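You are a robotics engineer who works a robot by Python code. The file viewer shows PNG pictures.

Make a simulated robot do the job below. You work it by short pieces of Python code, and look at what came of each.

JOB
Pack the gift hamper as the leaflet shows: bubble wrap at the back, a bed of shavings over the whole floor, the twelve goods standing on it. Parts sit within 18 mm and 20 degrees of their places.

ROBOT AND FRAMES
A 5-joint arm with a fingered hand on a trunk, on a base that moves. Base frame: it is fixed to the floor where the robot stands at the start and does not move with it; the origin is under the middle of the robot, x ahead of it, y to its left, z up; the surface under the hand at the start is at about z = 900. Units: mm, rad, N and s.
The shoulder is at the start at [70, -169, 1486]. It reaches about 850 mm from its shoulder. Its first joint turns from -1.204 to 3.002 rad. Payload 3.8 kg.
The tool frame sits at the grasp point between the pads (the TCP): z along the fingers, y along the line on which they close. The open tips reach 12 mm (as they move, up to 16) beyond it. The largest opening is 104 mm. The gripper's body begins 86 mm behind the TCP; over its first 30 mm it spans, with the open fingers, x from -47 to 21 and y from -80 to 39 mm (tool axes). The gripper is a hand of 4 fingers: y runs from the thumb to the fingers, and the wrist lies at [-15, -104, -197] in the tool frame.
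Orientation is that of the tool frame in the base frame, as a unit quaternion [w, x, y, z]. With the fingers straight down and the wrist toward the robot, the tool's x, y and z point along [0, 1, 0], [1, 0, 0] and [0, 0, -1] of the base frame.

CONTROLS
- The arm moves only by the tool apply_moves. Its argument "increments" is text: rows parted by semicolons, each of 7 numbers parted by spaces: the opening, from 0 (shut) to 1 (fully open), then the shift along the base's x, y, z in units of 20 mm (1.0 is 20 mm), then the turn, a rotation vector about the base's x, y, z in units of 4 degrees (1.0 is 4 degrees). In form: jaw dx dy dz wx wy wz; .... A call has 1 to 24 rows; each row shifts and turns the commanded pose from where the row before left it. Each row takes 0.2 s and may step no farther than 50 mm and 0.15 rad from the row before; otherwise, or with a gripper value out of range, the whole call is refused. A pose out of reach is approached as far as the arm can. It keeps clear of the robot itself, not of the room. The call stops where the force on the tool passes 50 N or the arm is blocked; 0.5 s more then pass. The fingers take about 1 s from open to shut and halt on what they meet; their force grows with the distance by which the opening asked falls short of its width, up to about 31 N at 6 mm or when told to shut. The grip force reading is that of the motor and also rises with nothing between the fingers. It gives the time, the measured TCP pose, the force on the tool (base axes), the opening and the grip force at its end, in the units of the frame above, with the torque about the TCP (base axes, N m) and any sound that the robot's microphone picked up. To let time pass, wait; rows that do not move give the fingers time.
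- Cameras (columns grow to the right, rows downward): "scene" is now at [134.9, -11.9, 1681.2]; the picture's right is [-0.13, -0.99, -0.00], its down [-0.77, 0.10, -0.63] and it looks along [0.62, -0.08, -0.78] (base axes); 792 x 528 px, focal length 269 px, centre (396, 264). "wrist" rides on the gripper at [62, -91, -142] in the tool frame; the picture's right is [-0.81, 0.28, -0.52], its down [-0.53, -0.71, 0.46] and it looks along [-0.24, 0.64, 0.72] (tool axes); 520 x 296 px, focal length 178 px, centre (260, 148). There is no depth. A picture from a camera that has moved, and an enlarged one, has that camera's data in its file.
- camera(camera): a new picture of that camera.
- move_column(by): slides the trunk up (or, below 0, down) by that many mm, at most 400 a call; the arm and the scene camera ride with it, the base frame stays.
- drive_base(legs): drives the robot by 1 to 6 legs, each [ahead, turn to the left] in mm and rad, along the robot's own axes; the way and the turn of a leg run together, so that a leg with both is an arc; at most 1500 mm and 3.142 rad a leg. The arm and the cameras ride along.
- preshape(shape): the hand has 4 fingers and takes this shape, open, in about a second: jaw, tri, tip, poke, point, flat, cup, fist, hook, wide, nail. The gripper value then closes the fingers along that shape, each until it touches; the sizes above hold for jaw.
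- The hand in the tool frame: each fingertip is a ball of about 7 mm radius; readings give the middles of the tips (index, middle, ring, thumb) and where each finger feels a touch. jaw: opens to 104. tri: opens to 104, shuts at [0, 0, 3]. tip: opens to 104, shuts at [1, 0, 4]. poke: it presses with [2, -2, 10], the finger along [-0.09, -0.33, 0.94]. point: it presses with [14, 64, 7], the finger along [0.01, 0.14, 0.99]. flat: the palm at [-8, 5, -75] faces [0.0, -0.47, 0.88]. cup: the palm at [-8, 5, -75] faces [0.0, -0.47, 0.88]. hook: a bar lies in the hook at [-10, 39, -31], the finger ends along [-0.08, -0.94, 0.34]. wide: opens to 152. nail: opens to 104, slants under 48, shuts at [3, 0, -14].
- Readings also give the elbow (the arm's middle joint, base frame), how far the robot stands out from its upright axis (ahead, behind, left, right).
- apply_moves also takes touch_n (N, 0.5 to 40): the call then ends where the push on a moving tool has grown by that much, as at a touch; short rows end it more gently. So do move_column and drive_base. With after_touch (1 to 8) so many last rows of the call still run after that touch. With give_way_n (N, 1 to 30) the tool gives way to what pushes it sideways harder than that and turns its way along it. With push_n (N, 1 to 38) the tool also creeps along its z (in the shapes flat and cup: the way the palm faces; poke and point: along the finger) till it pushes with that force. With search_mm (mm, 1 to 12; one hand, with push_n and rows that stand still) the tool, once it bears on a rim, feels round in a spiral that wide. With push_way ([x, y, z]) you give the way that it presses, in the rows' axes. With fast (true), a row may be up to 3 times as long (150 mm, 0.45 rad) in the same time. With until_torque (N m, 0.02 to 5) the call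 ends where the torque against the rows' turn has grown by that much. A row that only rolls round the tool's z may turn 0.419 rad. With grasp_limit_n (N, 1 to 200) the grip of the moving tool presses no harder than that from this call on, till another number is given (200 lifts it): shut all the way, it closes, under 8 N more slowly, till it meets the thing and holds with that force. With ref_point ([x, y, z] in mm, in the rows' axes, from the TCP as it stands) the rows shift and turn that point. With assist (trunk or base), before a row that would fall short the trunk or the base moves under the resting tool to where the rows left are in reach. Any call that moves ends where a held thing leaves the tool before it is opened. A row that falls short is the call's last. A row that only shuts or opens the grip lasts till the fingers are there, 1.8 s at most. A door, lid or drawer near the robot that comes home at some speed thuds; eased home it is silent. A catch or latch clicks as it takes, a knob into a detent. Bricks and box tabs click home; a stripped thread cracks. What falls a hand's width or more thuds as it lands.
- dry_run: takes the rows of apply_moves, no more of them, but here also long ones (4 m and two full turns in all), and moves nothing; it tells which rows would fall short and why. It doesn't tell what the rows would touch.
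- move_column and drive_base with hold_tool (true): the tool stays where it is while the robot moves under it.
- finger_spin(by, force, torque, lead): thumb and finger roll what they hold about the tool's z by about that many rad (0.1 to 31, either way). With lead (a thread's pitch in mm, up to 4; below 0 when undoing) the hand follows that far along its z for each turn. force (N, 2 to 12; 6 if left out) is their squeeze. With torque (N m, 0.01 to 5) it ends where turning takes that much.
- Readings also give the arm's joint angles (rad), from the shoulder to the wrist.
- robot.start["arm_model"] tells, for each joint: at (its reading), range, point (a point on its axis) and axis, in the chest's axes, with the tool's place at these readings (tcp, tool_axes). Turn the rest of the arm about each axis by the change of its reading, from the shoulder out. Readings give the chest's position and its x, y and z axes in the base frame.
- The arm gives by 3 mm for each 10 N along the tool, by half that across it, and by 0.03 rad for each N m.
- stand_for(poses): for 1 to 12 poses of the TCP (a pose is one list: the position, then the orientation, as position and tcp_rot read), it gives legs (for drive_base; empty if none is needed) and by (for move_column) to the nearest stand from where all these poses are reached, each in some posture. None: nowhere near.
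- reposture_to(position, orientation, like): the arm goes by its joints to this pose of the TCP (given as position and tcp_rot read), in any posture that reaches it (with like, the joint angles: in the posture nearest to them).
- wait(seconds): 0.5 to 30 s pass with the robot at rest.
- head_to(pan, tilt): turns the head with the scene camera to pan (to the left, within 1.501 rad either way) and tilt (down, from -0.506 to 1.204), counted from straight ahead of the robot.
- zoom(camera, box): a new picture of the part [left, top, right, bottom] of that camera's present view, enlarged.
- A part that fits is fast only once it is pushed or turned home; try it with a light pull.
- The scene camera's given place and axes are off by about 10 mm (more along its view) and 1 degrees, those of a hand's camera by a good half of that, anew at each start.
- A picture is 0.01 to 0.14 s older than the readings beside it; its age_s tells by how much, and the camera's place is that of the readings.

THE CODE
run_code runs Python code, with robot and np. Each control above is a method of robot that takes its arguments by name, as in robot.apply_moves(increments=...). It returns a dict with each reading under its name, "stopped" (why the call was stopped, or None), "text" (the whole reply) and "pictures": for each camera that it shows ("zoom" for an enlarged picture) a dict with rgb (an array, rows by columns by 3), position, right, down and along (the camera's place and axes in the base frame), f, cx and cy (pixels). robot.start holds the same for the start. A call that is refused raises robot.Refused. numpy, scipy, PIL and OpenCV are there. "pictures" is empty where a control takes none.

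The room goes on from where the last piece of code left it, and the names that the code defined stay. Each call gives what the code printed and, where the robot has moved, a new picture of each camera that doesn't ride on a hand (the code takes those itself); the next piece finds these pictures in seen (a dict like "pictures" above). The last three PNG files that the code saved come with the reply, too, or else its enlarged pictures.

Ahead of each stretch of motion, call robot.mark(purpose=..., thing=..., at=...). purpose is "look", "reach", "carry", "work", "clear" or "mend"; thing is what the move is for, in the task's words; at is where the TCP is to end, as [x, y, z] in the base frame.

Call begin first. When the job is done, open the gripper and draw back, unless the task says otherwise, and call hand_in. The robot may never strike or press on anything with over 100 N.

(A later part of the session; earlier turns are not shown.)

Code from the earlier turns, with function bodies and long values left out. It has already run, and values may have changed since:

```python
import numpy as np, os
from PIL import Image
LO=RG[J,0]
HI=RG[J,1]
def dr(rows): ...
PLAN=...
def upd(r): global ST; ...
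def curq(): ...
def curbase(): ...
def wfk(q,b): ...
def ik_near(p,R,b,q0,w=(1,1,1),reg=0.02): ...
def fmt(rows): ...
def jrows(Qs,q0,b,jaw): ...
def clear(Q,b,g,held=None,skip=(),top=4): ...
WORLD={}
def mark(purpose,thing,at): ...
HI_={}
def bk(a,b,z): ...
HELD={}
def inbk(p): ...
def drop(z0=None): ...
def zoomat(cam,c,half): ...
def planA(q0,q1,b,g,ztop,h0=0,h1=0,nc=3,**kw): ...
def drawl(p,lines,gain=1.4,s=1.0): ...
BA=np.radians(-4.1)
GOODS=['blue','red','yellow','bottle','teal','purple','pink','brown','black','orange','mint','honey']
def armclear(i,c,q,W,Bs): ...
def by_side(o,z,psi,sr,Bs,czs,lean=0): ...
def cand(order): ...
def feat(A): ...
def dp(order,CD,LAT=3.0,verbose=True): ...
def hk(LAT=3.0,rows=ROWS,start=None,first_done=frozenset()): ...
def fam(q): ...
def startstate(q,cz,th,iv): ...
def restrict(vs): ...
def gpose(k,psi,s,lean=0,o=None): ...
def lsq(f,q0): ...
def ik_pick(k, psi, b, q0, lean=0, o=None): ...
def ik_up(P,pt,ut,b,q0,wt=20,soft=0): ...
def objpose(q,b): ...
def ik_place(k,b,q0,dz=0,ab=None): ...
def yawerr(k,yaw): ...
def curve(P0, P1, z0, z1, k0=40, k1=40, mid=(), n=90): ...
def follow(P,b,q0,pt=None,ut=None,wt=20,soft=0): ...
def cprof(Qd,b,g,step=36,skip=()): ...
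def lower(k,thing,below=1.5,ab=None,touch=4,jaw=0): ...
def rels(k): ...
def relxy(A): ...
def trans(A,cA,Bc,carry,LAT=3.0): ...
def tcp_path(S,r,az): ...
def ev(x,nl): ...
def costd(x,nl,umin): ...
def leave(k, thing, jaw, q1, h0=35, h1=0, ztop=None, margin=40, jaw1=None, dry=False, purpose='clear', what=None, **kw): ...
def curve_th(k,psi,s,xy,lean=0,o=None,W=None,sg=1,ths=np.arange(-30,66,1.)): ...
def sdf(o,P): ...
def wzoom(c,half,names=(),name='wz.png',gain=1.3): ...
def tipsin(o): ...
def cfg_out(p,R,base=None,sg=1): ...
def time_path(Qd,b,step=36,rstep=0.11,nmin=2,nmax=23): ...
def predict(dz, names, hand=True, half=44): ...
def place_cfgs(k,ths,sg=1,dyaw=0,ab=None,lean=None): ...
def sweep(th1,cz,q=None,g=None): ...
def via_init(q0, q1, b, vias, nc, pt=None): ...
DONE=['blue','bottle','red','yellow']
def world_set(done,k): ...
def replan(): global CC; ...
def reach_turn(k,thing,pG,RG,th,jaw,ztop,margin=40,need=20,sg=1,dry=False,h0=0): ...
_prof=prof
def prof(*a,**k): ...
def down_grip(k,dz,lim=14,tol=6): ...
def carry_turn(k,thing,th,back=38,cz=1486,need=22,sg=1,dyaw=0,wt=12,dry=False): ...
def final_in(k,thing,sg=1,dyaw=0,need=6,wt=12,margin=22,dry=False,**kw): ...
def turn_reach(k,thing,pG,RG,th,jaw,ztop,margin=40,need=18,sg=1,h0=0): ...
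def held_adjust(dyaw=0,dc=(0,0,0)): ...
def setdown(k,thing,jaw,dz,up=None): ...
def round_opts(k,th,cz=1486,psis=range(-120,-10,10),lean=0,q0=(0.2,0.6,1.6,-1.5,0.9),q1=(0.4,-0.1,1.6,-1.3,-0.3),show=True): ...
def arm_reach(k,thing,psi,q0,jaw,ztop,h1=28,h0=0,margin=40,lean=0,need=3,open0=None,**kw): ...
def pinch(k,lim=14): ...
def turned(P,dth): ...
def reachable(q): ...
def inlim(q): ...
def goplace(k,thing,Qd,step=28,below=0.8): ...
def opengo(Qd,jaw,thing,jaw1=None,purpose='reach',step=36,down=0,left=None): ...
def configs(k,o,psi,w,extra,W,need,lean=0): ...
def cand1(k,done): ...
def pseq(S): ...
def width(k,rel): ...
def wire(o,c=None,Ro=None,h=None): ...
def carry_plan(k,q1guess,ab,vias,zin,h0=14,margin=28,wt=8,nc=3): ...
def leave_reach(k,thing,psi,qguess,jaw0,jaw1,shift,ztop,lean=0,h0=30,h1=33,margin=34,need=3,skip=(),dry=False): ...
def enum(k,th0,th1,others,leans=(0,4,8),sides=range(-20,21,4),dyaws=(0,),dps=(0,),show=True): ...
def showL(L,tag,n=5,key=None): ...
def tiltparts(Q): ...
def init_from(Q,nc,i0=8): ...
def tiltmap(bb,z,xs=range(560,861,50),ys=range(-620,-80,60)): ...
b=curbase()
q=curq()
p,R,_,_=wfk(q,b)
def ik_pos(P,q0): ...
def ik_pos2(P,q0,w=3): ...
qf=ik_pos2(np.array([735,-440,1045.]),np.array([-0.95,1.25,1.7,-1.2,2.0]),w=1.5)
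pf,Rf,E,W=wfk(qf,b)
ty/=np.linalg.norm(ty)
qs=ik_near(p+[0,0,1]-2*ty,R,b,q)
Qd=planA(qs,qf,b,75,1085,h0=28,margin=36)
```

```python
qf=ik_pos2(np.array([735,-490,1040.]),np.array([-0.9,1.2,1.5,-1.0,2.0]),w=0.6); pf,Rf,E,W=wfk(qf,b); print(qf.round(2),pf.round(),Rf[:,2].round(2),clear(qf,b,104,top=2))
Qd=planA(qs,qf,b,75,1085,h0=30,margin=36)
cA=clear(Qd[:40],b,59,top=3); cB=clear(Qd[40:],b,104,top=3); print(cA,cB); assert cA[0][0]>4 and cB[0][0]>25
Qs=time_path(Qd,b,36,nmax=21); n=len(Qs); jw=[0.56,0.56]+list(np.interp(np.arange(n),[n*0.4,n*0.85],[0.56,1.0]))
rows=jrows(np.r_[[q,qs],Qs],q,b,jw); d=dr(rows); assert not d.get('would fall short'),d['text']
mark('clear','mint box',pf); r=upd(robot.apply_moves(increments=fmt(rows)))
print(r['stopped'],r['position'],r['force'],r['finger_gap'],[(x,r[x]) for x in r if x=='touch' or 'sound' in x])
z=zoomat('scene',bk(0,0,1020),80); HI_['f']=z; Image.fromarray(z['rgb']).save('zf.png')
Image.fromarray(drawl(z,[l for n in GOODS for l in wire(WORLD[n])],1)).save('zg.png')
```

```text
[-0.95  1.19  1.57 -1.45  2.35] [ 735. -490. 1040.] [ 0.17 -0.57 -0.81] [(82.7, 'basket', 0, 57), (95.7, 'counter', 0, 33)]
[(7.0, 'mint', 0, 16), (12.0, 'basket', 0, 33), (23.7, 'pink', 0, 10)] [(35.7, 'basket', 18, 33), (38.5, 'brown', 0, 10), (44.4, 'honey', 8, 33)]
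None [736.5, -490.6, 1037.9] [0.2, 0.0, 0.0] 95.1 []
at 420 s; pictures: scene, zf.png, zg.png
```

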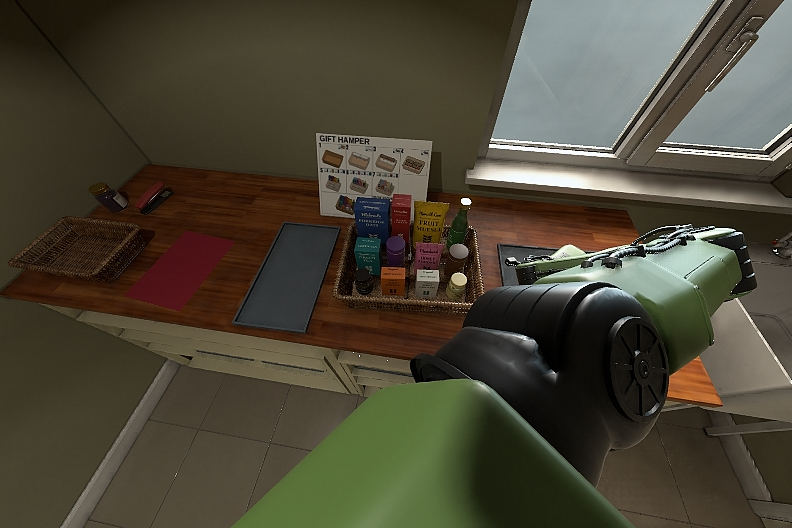

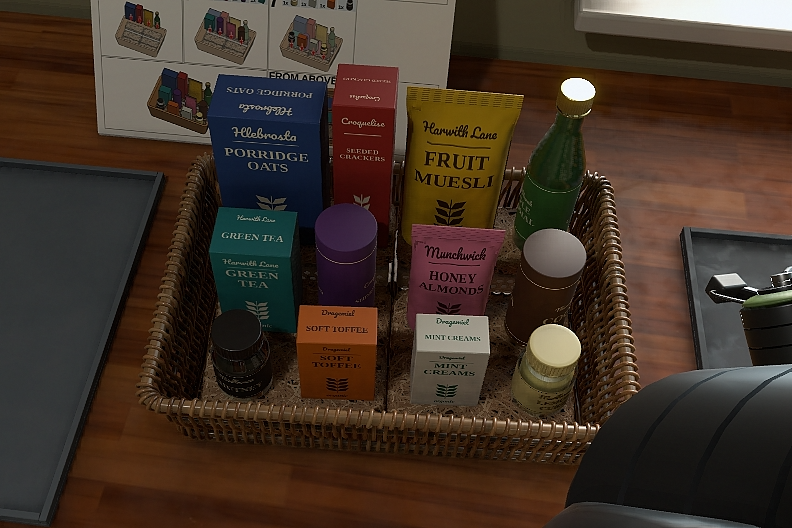

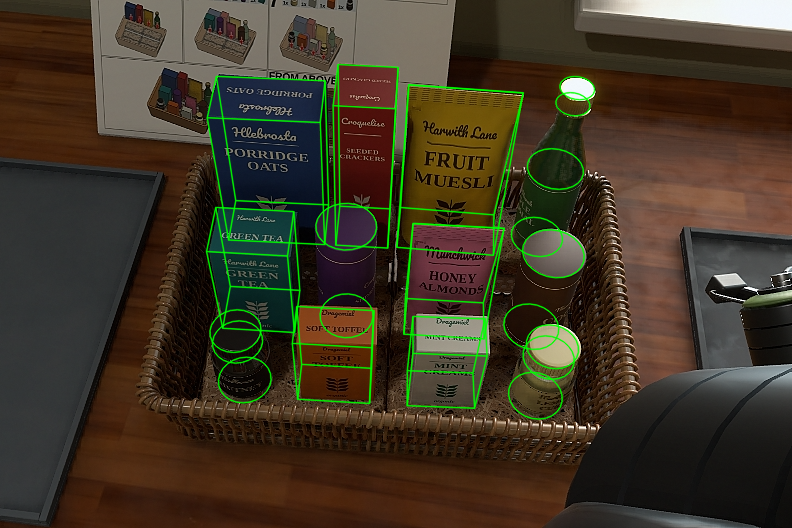

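```python
r=upd(robot.wait(seconds=3)); print([(x,r[x]) for x in r if 'sound' in x or x=='touch'],r['force'],r['finger_gap'])
for n in GOODS:
    o=WORLD[n]; ab_=inbk([o['x'],o['y'],0]); e=ab_-np.array(PLAN[n][:2]); ye=0 if o['t']=='c' else (np.degrees(o['yaw']-BA)+45)%90-45
    print('%-7s'%n,ab_.round(1),'plan',PLAN[n],'off %.1f mm'%np.linalg.norm(e),'yaw %.1f'%ye)
z=zoomat('scene',bk(0,0,1020),80)
print('change',np.abs(z['rgb'].astype(float)-HI_['f']['rgb']).mean())
rim=[bk(sa*187,sb*122.5,1000) for sa,sb in ((-1,-1),(1,-1),(1,1),(-1,1))]
L=[np.array([rim[i],rim[(i+1)%4]]) for i in range(4)]
print(type(wire(WORLD['mint'])[0]),np.shape(wire(WORLD['mint'])[0]))
Image.fromarray(drawl(z,L,1)).save('zg.png')
zz=robot.zoom(camera='scene',box=[0,150,260,324])['pictures']['zoom']; Image.fromarray(zz['rgb']).save('za.png')
```

```text
[] [-0.8, -0.4, 0.4] 95.1
blue    [-122.8   85. ] plan (-124.5, 78.5) off 6.7 mm yaw 0.5
red     [-35.1  84.5] plan (-36.3, 78.5) off 6.1 mm yaw -0.1
yellow  [50.5 85. ] plan (56.7, 78.5) off 9.0 mm yaw -2.0
bottle  [143.5  83. ] plan (145.3, 78.5) off 4.8 mm yaw 0.0
teal    [-133.5    0.5] plan (-134, 0) off 0.7 mm yaw 0.0
purple  [-46.5  -1. ] plan (-47, 0) off 1.1 mm yaw 0.0
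pink    [52.5  2. ] plan (51, 0) off 2.5 mm yaw 0.0
brown   [140.3  -1.2] plan (139.7, 0) off 1.3 mm yaw 0.0
black   [-139.7  -82.4] plan (-139.7, -78.4) off 4.0 mm yaw 0.0
orange  [-51.9 -81.2] plan (-50, -78.4) off 3.4 mm yaw 0.3
mint    [ 49.7 -79.8] plan (50, -78.4) off 1.4 mm yaw 1.6
honey   [140.3 -80.4] plan (139.7, -78.4) off 2.1 mm yaw 0.0
change 1.4299792431894705
<class 'numpy.ndarray'> (5, 3)
at 426 s; pictures: scene, zg.png, za.png
```

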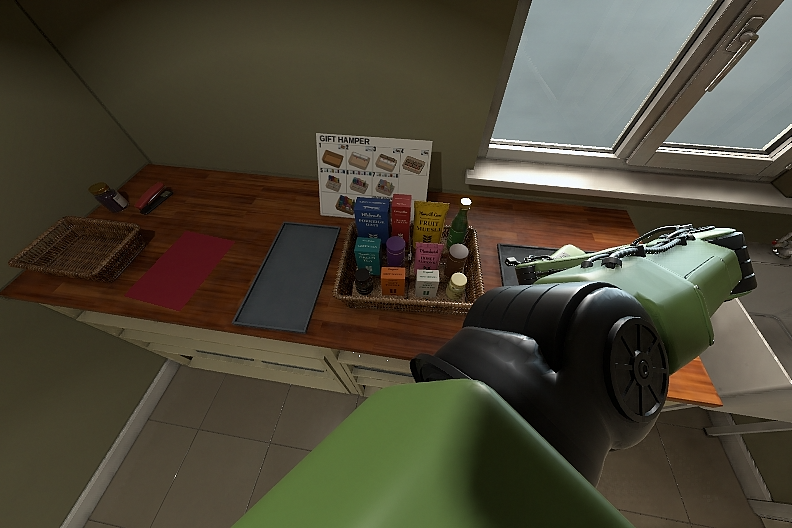

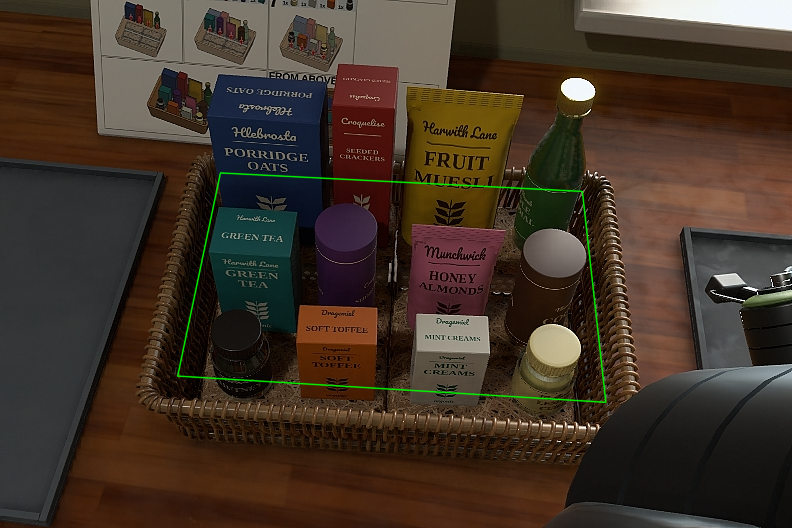

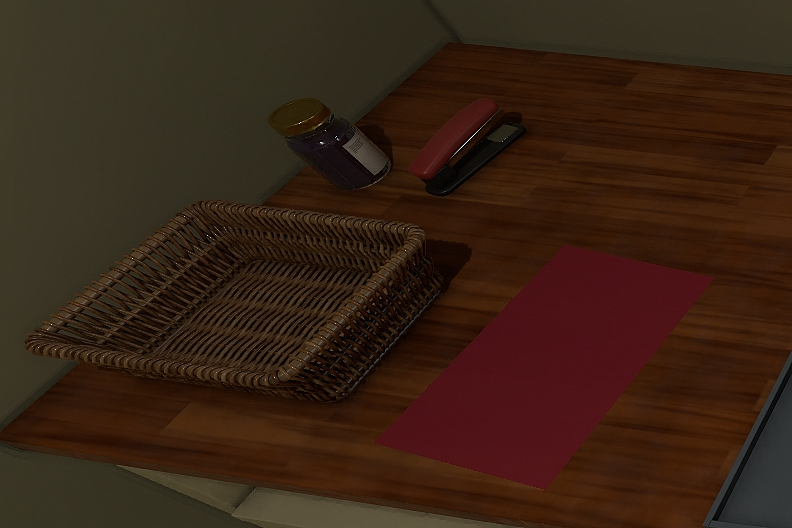

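View /workdir/runs/start0/plan.png

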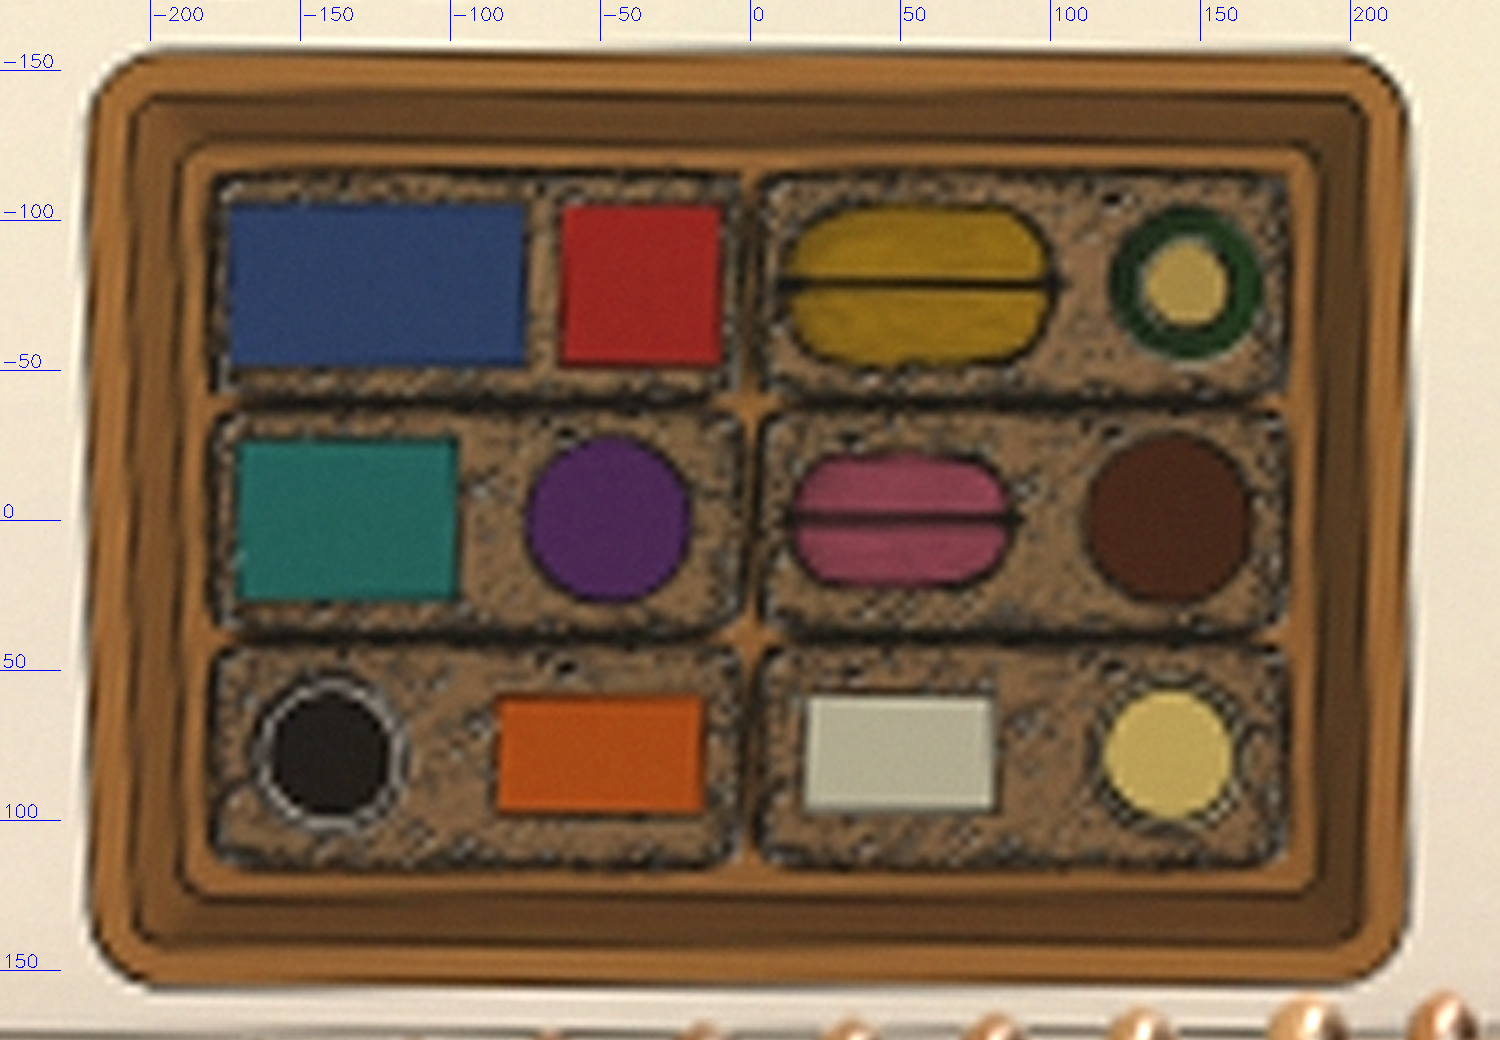

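View /workdir/runs/start0/leaf.png

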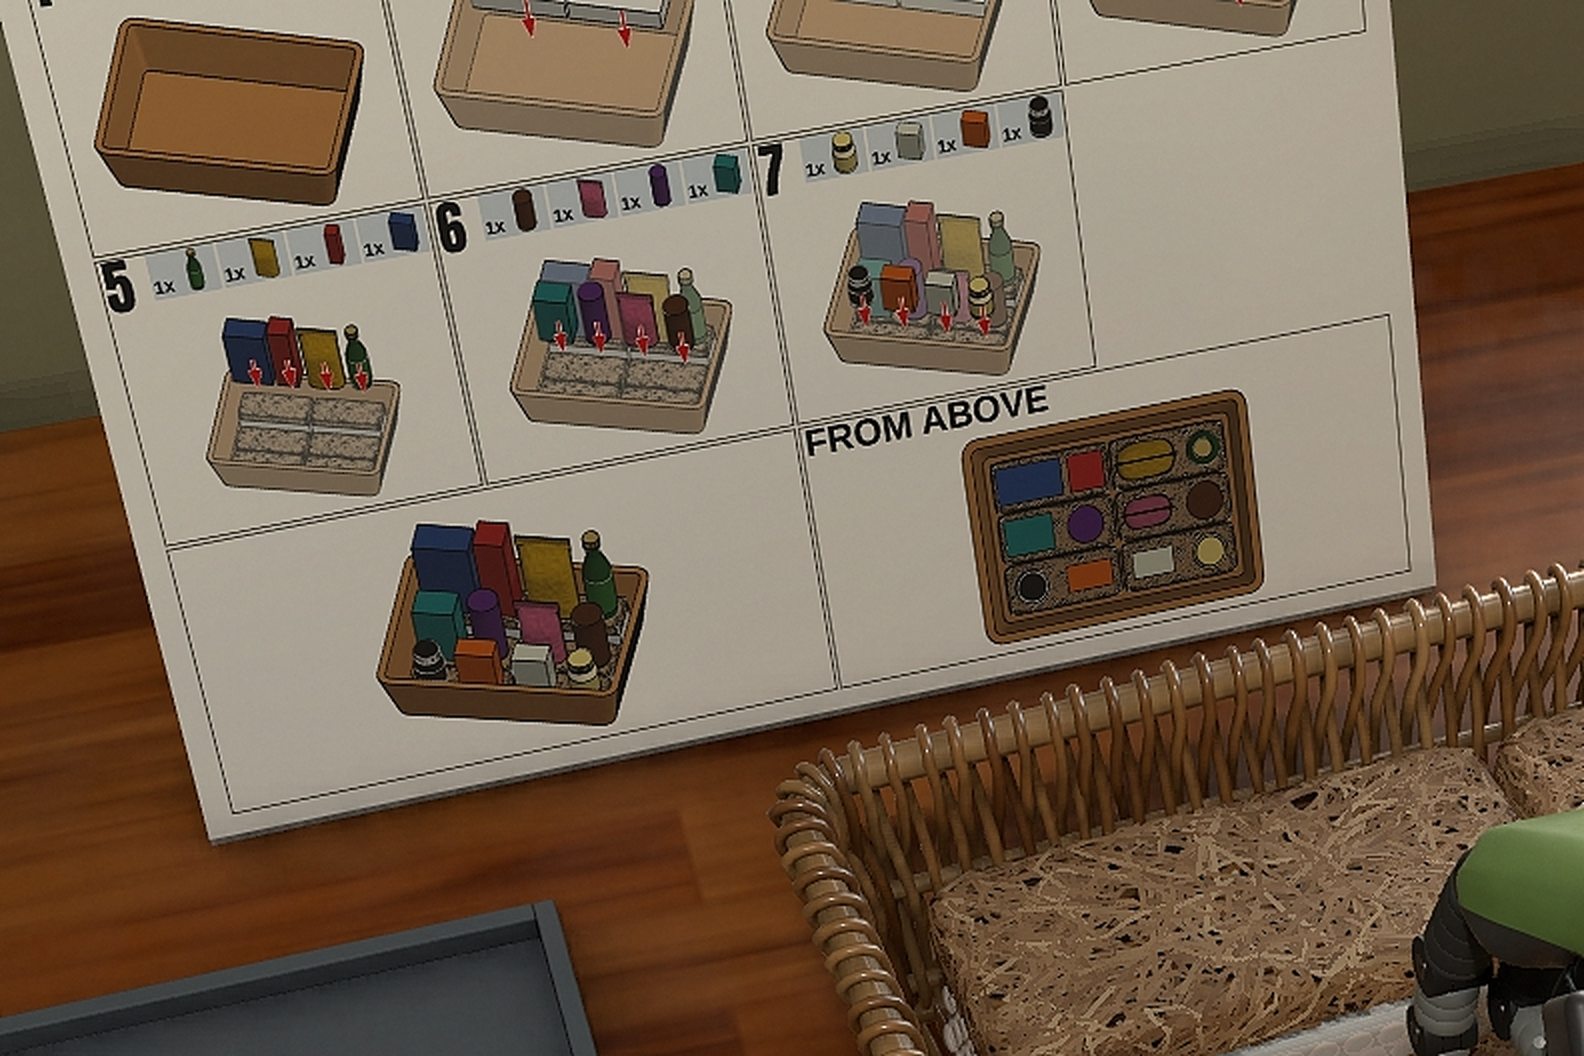

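```python
rim=[bk(sa*212,sb*148,995) for sa,sb in ((-1,-1),(1,-1),(1,1),(-1,1),(-1,-1))]
Image.fromarray(drawl(z,[np.array(rim)],1)).save('zg.png')
```

```text
at 426 s; pictures: zg.png
```

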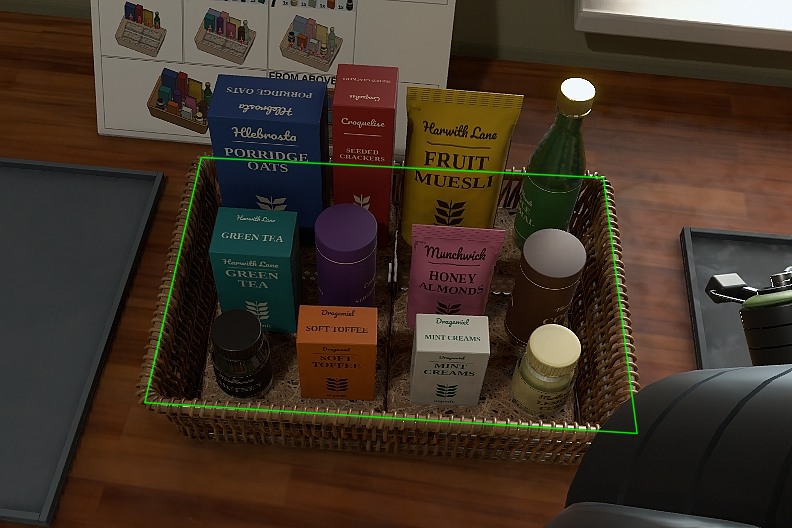

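Request:
hand_in()

```text
Handed in.
```

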